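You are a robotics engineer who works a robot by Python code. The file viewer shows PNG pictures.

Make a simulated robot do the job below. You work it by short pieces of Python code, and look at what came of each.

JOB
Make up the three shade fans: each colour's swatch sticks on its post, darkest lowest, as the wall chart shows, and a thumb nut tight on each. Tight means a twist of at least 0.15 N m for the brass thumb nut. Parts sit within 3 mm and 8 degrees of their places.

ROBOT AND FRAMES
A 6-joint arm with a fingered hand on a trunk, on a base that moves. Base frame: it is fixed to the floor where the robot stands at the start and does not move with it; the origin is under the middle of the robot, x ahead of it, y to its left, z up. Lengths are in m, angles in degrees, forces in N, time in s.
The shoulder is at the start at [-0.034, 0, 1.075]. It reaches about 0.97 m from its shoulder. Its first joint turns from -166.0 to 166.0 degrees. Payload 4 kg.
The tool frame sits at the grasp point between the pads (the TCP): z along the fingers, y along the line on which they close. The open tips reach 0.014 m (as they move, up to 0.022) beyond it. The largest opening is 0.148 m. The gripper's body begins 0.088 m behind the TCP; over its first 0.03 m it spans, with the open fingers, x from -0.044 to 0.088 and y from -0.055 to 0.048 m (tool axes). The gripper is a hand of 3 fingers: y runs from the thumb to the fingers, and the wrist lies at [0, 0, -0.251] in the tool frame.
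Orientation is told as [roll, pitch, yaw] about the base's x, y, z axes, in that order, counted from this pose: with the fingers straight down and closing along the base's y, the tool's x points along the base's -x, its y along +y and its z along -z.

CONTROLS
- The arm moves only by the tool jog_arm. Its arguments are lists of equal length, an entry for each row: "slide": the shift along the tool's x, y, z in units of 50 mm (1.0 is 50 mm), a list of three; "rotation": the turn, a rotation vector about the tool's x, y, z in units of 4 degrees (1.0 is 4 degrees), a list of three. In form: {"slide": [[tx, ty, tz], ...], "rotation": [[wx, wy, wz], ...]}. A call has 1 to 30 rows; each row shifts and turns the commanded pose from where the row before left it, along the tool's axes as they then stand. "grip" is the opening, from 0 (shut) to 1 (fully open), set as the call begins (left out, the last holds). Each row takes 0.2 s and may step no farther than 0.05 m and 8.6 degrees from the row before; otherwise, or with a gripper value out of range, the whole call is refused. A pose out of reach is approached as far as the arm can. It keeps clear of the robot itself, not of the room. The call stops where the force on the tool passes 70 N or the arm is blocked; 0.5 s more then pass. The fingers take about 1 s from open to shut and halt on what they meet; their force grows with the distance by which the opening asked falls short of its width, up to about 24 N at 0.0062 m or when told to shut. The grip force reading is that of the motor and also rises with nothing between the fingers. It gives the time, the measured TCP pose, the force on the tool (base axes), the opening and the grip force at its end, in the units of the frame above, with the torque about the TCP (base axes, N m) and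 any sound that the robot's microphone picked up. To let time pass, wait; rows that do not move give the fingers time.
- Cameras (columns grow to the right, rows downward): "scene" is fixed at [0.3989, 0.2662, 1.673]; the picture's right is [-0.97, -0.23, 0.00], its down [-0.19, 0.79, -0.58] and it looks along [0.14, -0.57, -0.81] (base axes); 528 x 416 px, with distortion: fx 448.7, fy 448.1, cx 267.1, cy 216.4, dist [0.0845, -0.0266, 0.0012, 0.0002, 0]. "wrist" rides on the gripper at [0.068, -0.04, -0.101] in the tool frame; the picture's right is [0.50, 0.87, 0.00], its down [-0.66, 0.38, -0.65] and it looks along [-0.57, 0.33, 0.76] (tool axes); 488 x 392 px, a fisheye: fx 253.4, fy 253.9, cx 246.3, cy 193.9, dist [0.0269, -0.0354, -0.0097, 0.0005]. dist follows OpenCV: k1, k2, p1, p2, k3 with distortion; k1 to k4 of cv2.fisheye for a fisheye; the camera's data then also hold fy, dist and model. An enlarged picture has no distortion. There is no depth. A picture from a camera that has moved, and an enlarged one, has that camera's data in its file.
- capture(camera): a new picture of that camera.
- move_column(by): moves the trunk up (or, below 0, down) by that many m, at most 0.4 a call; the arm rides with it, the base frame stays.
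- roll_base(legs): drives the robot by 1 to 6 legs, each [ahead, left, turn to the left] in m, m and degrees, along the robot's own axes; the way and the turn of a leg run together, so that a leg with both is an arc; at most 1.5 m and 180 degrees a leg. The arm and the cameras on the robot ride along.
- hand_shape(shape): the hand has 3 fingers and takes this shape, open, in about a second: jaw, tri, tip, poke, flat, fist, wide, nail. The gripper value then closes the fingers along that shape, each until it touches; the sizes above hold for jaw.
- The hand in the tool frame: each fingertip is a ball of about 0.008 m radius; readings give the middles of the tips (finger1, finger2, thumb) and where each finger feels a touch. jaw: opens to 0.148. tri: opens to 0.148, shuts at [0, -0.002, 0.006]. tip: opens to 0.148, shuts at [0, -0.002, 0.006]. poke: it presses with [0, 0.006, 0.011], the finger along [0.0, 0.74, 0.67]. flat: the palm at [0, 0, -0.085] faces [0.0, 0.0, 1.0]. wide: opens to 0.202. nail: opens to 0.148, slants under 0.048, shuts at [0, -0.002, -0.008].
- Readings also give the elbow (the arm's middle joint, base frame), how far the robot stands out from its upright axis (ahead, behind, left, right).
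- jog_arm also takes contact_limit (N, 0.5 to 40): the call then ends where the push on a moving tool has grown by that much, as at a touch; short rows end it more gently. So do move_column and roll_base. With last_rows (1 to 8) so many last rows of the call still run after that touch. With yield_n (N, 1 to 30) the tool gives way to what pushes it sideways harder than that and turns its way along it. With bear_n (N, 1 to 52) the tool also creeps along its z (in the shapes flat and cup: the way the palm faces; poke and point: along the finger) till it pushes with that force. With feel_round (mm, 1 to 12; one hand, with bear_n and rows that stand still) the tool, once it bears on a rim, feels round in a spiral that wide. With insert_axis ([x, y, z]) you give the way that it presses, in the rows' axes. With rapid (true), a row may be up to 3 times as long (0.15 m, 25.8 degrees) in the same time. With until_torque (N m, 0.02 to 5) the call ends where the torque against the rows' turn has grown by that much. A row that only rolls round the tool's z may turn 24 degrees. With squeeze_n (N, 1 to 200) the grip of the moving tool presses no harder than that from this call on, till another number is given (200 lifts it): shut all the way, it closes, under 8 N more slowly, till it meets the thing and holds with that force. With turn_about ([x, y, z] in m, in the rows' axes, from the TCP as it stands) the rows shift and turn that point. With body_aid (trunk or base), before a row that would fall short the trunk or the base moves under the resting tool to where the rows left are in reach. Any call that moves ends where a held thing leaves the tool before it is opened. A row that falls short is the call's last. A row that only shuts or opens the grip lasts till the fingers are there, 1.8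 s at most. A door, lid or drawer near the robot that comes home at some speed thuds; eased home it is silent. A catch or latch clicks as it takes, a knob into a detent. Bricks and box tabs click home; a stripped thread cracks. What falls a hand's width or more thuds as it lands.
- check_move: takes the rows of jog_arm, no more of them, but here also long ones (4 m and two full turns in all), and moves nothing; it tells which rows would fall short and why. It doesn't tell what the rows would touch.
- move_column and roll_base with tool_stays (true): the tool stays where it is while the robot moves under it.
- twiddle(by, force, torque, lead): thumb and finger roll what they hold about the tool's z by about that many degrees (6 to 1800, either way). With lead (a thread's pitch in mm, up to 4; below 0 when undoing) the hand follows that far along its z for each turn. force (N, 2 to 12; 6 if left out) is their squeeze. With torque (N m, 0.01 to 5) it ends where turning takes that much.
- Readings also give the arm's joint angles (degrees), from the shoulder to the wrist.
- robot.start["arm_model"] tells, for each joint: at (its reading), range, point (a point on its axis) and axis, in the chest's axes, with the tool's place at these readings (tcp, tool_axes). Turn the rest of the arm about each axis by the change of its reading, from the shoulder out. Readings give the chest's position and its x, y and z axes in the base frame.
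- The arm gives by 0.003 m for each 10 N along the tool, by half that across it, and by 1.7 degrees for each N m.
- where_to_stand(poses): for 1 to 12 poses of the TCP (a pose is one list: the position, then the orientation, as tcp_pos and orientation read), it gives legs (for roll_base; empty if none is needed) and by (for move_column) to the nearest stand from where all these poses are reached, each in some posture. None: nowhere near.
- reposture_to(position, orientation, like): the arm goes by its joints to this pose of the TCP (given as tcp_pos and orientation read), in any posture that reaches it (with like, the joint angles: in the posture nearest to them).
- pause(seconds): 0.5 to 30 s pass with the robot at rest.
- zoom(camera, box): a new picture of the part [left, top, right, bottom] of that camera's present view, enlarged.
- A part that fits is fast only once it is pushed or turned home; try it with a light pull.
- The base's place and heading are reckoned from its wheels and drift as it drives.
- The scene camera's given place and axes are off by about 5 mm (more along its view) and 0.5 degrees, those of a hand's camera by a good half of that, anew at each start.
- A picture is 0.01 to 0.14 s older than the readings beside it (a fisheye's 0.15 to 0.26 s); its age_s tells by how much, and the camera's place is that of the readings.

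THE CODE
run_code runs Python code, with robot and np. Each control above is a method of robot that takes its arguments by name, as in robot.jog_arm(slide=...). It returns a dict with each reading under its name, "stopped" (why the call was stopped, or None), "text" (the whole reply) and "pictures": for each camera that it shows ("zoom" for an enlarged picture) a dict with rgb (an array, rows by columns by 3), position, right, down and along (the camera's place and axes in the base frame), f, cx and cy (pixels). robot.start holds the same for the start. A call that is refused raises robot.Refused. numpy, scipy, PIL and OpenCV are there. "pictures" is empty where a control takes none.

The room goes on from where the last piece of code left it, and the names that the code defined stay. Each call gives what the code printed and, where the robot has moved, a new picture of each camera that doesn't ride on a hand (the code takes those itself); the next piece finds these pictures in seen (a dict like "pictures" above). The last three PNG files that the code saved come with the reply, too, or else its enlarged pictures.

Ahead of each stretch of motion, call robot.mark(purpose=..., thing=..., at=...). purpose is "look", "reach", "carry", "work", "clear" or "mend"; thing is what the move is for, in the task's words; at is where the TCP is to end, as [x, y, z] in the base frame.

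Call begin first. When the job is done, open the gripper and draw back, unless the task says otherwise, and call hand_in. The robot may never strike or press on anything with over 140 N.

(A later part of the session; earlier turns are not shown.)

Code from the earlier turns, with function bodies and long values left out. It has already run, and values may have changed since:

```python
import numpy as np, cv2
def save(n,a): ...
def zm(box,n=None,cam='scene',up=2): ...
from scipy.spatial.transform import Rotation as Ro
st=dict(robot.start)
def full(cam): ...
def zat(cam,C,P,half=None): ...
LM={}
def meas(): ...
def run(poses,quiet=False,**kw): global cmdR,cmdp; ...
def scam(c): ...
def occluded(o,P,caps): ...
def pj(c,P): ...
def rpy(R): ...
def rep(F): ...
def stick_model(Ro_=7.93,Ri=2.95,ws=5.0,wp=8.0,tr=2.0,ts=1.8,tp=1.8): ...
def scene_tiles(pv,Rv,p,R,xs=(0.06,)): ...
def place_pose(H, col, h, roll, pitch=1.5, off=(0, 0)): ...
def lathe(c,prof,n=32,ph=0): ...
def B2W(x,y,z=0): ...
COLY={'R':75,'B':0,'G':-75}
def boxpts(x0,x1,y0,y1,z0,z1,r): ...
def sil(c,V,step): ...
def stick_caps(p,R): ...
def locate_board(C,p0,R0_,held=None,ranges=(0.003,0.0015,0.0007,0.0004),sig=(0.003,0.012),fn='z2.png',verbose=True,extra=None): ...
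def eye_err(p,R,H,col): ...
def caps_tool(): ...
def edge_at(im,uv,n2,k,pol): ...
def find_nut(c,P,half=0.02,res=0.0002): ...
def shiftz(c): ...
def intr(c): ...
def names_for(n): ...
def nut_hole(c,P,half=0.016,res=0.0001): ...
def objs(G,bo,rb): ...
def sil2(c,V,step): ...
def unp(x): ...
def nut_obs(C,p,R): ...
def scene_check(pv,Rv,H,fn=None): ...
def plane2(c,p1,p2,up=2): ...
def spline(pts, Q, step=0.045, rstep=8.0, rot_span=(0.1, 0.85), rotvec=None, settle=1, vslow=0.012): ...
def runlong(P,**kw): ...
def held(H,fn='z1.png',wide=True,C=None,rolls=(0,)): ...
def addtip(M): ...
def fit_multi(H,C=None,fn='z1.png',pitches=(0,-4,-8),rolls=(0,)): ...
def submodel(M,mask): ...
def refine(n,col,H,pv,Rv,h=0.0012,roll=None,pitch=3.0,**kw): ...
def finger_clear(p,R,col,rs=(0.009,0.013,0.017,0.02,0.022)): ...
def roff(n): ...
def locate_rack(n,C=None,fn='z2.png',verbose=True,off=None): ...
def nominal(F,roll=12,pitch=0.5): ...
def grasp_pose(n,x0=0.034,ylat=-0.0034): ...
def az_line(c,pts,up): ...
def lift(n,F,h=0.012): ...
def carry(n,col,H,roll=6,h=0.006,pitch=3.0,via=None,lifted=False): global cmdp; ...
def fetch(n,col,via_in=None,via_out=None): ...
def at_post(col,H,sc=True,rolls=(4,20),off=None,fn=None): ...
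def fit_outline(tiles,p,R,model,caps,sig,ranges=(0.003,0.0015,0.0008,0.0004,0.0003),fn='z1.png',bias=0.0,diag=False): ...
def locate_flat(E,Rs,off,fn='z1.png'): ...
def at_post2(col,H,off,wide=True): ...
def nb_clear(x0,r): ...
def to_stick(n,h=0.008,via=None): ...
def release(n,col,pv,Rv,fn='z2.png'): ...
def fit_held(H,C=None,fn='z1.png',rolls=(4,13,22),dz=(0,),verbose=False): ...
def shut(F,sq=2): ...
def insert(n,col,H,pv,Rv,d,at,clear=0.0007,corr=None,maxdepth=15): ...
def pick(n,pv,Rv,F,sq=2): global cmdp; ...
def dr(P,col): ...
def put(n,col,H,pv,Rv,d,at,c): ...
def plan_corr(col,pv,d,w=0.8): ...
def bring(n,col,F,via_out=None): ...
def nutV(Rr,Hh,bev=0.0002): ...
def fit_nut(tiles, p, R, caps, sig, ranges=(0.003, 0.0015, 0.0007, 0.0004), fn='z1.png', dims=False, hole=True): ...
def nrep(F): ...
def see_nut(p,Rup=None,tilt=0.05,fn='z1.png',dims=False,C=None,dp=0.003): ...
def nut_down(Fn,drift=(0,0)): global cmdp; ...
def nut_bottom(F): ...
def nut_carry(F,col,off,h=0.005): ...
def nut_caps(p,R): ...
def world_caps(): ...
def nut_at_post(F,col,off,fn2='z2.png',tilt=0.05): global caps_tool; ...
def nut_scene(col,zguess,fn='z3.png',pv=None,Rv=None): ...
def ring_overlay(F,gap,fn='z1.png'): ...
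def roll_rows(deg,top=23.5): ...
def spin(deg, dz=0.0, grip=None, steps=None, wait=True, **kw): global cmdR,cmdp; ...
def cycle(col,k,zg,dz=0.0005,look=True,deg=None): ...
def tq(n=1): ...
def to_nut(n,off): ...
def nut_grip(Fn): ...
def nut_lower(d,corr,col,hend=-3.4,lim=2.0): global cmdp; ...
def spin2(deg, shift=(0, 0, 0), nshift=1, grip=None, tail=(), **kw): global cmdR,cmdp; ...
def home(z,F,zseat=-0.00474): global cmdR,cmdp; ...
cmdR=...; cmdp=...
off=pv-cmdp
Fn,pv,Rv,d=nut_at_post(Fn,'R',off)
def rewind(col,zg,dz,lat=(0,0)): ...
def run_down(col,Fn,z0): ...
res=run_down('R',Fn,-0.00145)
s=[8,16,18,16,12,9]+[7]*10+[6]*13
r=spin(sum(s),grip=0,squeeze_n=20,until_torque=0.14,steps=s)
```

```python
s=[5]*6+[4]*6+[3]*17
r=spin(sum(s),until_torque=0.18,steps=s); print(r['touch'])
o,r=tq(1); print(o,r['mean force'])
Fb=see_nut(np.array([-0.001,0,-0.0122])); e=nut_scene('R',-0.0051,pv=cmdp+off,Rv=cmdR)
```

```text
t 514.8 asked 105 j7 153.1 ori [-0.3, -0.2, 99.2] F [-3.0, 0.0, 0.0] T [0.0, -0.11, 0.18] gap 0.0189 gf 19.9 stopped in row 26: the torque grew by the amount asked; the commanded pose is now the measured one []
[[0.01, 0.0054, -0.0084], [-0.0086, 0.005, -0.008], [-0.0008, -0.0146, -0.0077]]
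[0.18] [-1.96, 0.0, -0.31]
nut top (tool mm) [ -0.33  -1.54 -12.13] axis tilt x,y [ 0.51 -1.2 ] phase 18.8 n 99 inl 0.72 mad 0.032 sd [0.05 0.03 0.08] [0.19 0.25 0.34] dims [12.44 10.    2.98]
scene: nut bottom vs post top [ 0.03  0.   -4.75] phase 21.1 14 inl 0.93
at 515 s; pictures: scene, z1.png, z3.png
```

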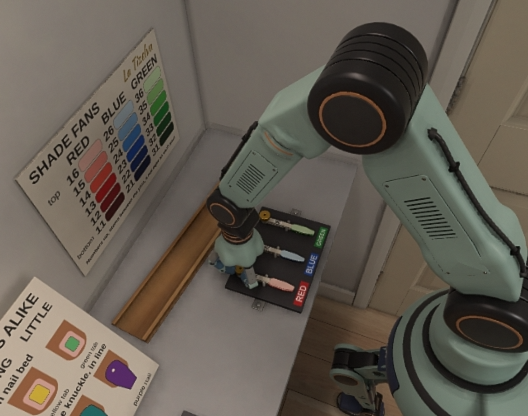

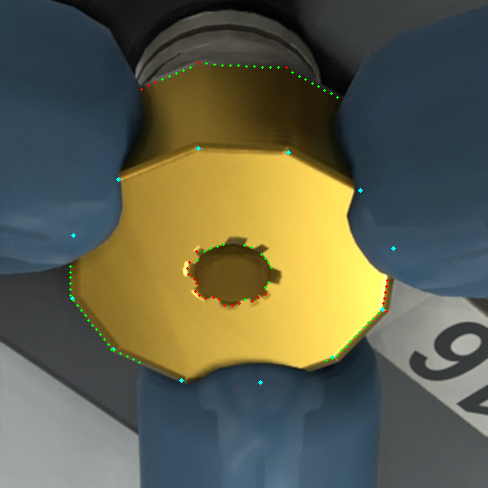

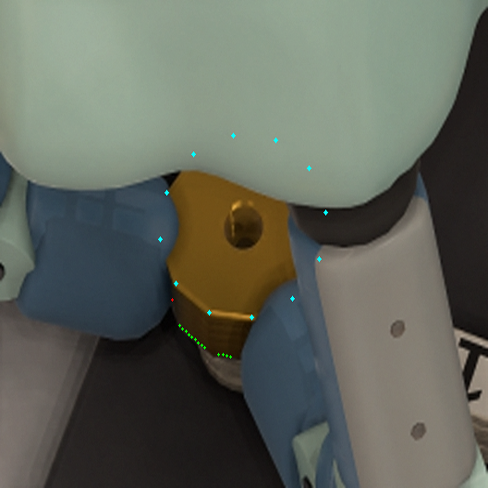

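```python
r=spin(16.5,until_torque=0.10,steps=[2.5]*5+[2,2]); o,r=tq(1); print(o,r['mean force'],r['touch'])
Fb=see_nut(np.array([-0.001,0,-0.0122])); e=nut_scene('R',-0.0051,pv=cmdp+off,Rv=cmdR)
```

```text
t 517.7 asked 16 j7 166.4 ori [-0.4, -0.1, 86.7] F [-0.8, 0.5, 0.1] T [-0.06, -0.07, 0.21] gap 0.0194 gf 20.6 stopped in row 6: the torque grew by the amount asked; the commanded pose is now the measured one []
[0.16] [-0.82, 0.73, 0.3] [[0.0109, 0.0042, -0.0094], [-0.0088, 0.0034, -0.0092], [0.0004, -0.0143, -0.0083]]
nut top (tool mm) [  0.35  -2.27 -13.02] axis tilt x,y [0.65 0.86] phase 12.8 n 100 inl 0.80 mad 0.019 sd [0.04 0.03 0.06] [0.21 0.23 0.3 ] dims [12.44 10.    3.05]
scene: nut bottom vs post top [-0.08 -0.   -5.05] phase 12.2 19 inl 0.74
at 518 s; pictures: scene, z1.png, z3.png
```

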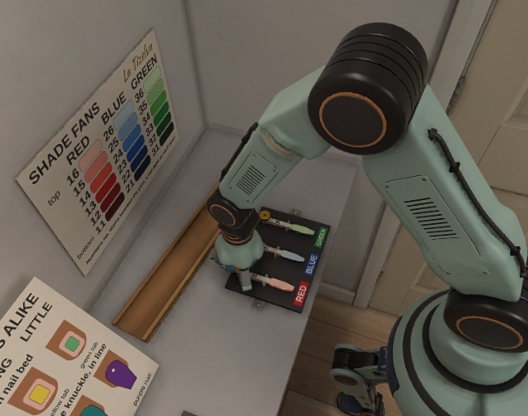

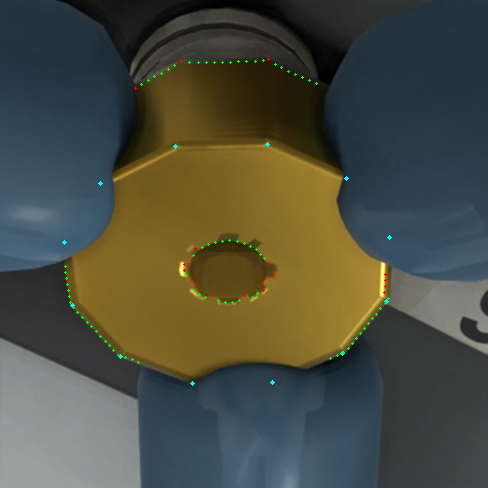

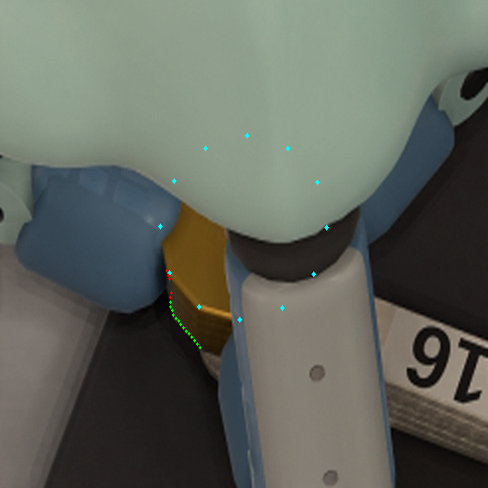

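```python
r=spin(3.6,steps=[1.8,1.8]); o,r=tq(1); print(o,r['mean force'],r['touch'])
Fb=see_nut(np.array([0,-0.002,-0.0128]),fn=None); e=nut_scene('R',-0.0051,pv=cmdp+off,Rv=cmdR)
```

```text
t 519.0 asked 4 j7 170.6 ori [-0.1, 0.0, 83.3] F [-2.6, 2.4, 0.3] T [-0.04, -0.08, 0.3] gap 0.0194 gf 20.0  []
[0.21] [0.08, 2.78, -0.17] [[0.0108, 0.005, -0.0089], [-0.01, -0.0005, -0.009], [0.0007, -0.0135, -0.009]]
nut top (tool mm) [  0.85  -0.72 -13.55] axis tilt x,y [0.33 0.18] phase 9.1 n 92 inl 0.79 mad 0.025 sd [0.05 0.03 0.07] [0.27 0.26 0.38] dims [12.44 10.    3.05]
scene: nut bottom vs post top [ 0.   0.  -5.1] phase 0.0 0 inl 0.00
at 519 s; pictures: scene, 2229_zoom.png, 2231_zoom.png
```

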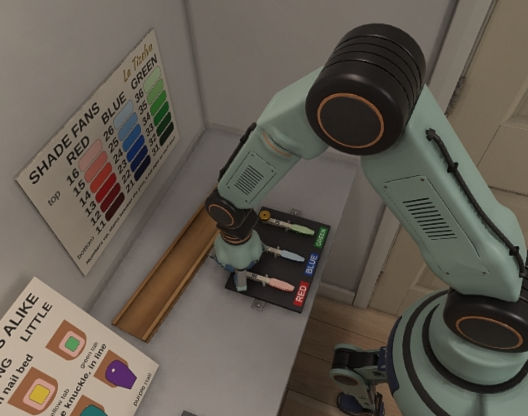

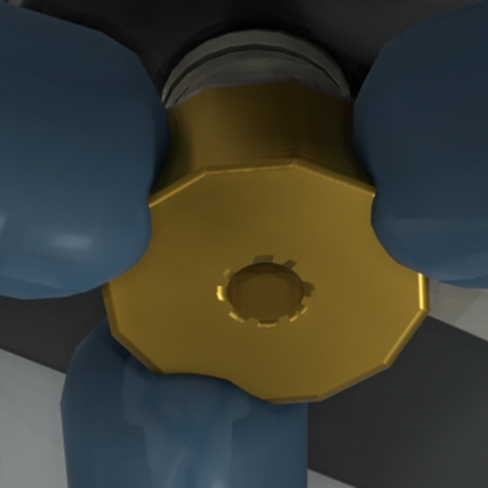

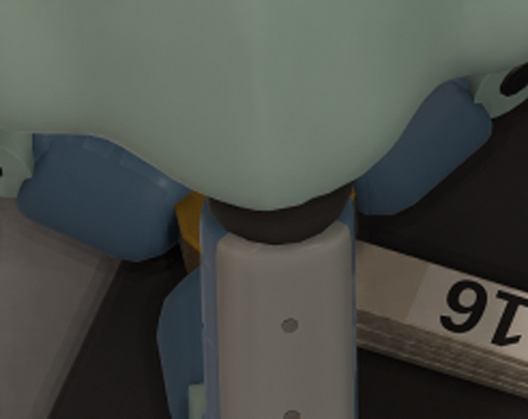

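```python
goal=np.array([0.485,-0.30,0.96]); robot.mark(purpose='clear',thing='thumb nut',at=goal.tolist())
r=run([(cmdp.copy(),cmdR.copy())]*2,grip=0.042/0.148,quiet=True); print(r['text'])
if r['finger_gap']>0.036 and not r.get('touch'):
    D=goal-cmdp; m1=cmdp+[0,0,0.022]; m2=cmdp+D*0.2; m2[2]=0.885
    r=run(spline([m1,m2,goal],cmdR@Ro.from_euler('z',-15,degrees=True).as_matrix(),step=0.04,vslow=0.011,settle=1,rot_span=(0.2,0.9)),grip=0.07/0.148,quiet=True); print(r['text'])
a=zm([215,190,345,320],None,cam='scene'); save('z1.png',cv2.resize(np.clip(a['rgb']*1.5,0,255).astype(np.uint8),None,fx=1.8,fy=1.8,interpolation=cv2.INTER_CUBIC))
C=full('wrist'); save('z2.png',cv2.resize(np.clip(C['rgb']*1.3,0,255).astype(np.uint8),None,fx=1.6,fy=1.6,interpolation=cv2.INTER_CUBIC))
for col in 'RBG': print(col,end=' '); nut_scene(col,-0.0048,fn=None)
```

```text
time: 520.6
tcp_pos: [0.5638, -0.1737, 0.8226]
orientation: [0.1, -0.5, 82.7]
force: [-1.0, 1.0, -0.7]
mean force: [0.85, 1.07, 0.08]
ft_torque: [-0.02, -0.02, 0.0]
finger_gap: 0.046
gripper_force: 0.0
shape: nail
fingertips: [[0.0245, 0.014, -0.0081], [-0.026, 0.0139, -0.008], [0.0005, -0.0294, -0.0076]]
joint angles: [12.6, 24.0, 0.0, 120.9, 5.6, 25.9, 170.1]
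elbow: [0.386, -0.1261, 1.3688]
joints allow a turn about the tool's z of: [0.0, -340.0]
trunk travel left (down, up): [-0.228, 0.089]
robot x, y, heading: [0.186, -0.0873, 0.1]
stands out: [0.456, 0.302, 0.353, 0.26]
chest position: [0.1222, -0.0879, 1.0801]
chest axes: [[0.9859, 0.004, -0.1673], [-0.0041, 1.0, 0.0], [0.1673, 0.0007, 0.9859]]
time: 523.2
tcp_pos: [0.4815, -0.2988, 0.9584]
orientation: [-0.3, -0.3, 97.4]
force: [0.2, -0.2, 0.4]
ft_torque: [0.0, 0.02, 0.0]
finger_gap: 0.0699
gripper_force: 0.1
shape: nail
fingertips: [[0.0367, 0.0216, 0.0048], [-0.0366, 0.0223, 0.0049], [0.0005, -0.0426, 0.0047]]
joint angles: [35.4, 5.6, 0.0, 122.3, 8.5, 44.6, 131.7]
elbow: [0.2729, -0.1328, 1.4294]
joints allow a turn about the tool's z of: [40.0, -300.0]
trunk travel left (down, up): [-0.228, 0.089]
robot x, y, heading: [0.1861, -0.0873, 0.1]
stands out: [0.374, 0.301, 0.353, 0.302]
chest position: [0.1222, -0.088, 1.0801]
chest axes: [[0.9859, 0.0041, -0.1673], [-0.0041, 1.0, 0.0], [0.1673, 0.0007, 0.9859]]
R scene: nut bottom vs post top [-0.05 -0.   -4.78] phase 13.7 179 inl 0.75
B scene: nut bottom vs post top [-0.03  0.   -4.73] phase 13.9 161 inl 0.83
G scene: nut bottom vs post top [-0.02  0.   -4.66] phase 7.8 164 inl 0.80
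at 523 s; pictures: scene, z1.png, z2.png
```

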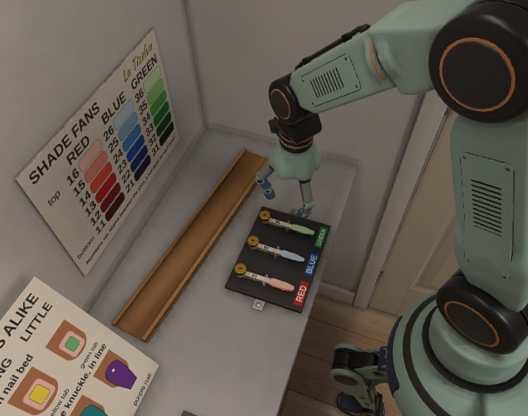

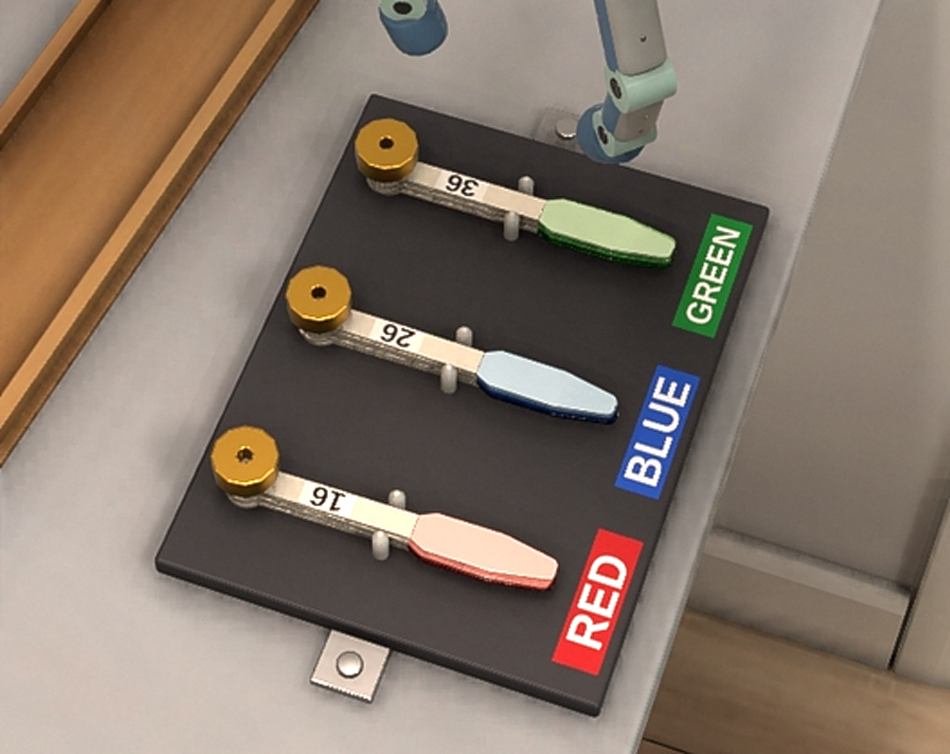

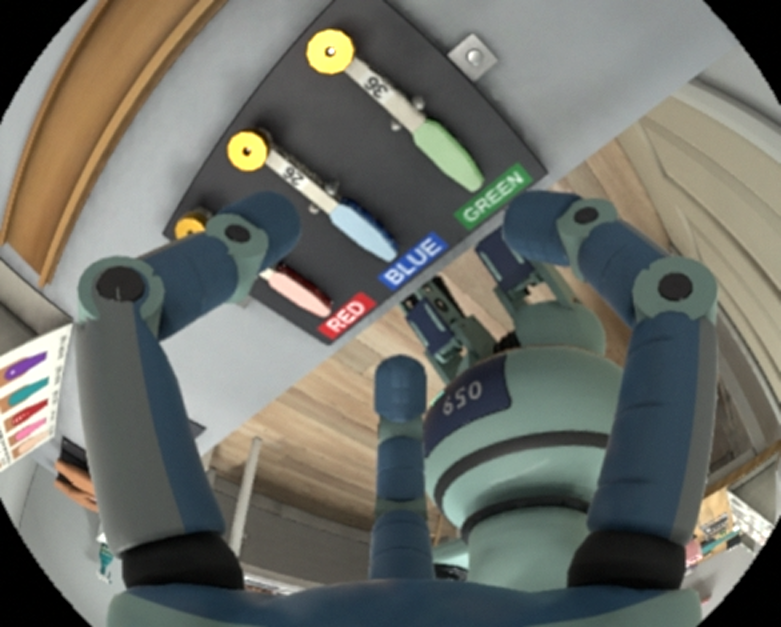

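```python
CS=scam(full('scene')); ims=[]
for col in 'RBG':
    c_=zat('scene',CS,B2W(-55,COLY[col],6),half=38); ims.append(np.clip(c_['rgb']*1.6,0,255).astype(np.uint8))
ch=zm([10,20,200,285],None,cam='scene')['rgb']; ch=cv2.resize(np.clip(ch*1.5,0,255).astype(np.uint8),(ims[0].shape[1],ims[0].shape[0]))
ims=[cv2.resize(i,(528,417)) for i in ims+[ch]]
save('z1.png',np.vstack([np.hstack(ims[:2]),np.hstack(ims[2:])]))
s0=robot.start['pictures']['scene']['rgb']; s1=CS['rgb']
save('z2.png',np.clip(np.hstack([s0,s1])*1.4,0,255))
```

```text
at 523 s; pictures: z1.png, z2.png
```

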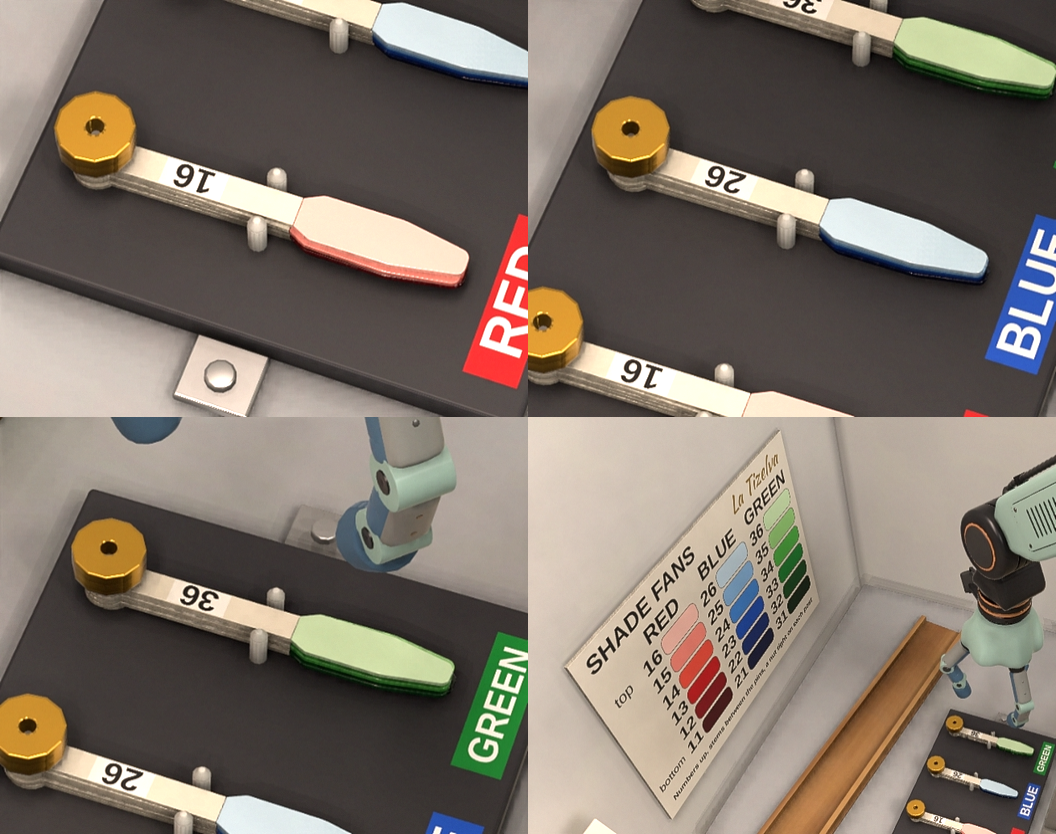

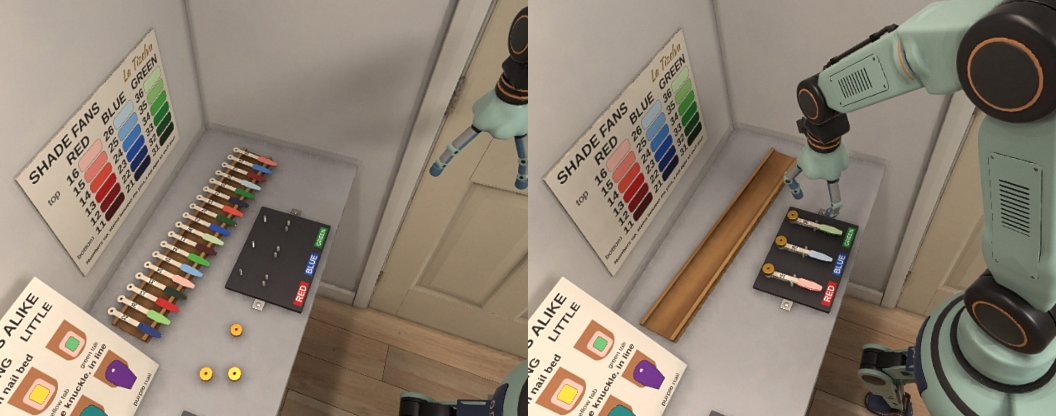

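Request:
hand_in()

```text
Handed in.
```

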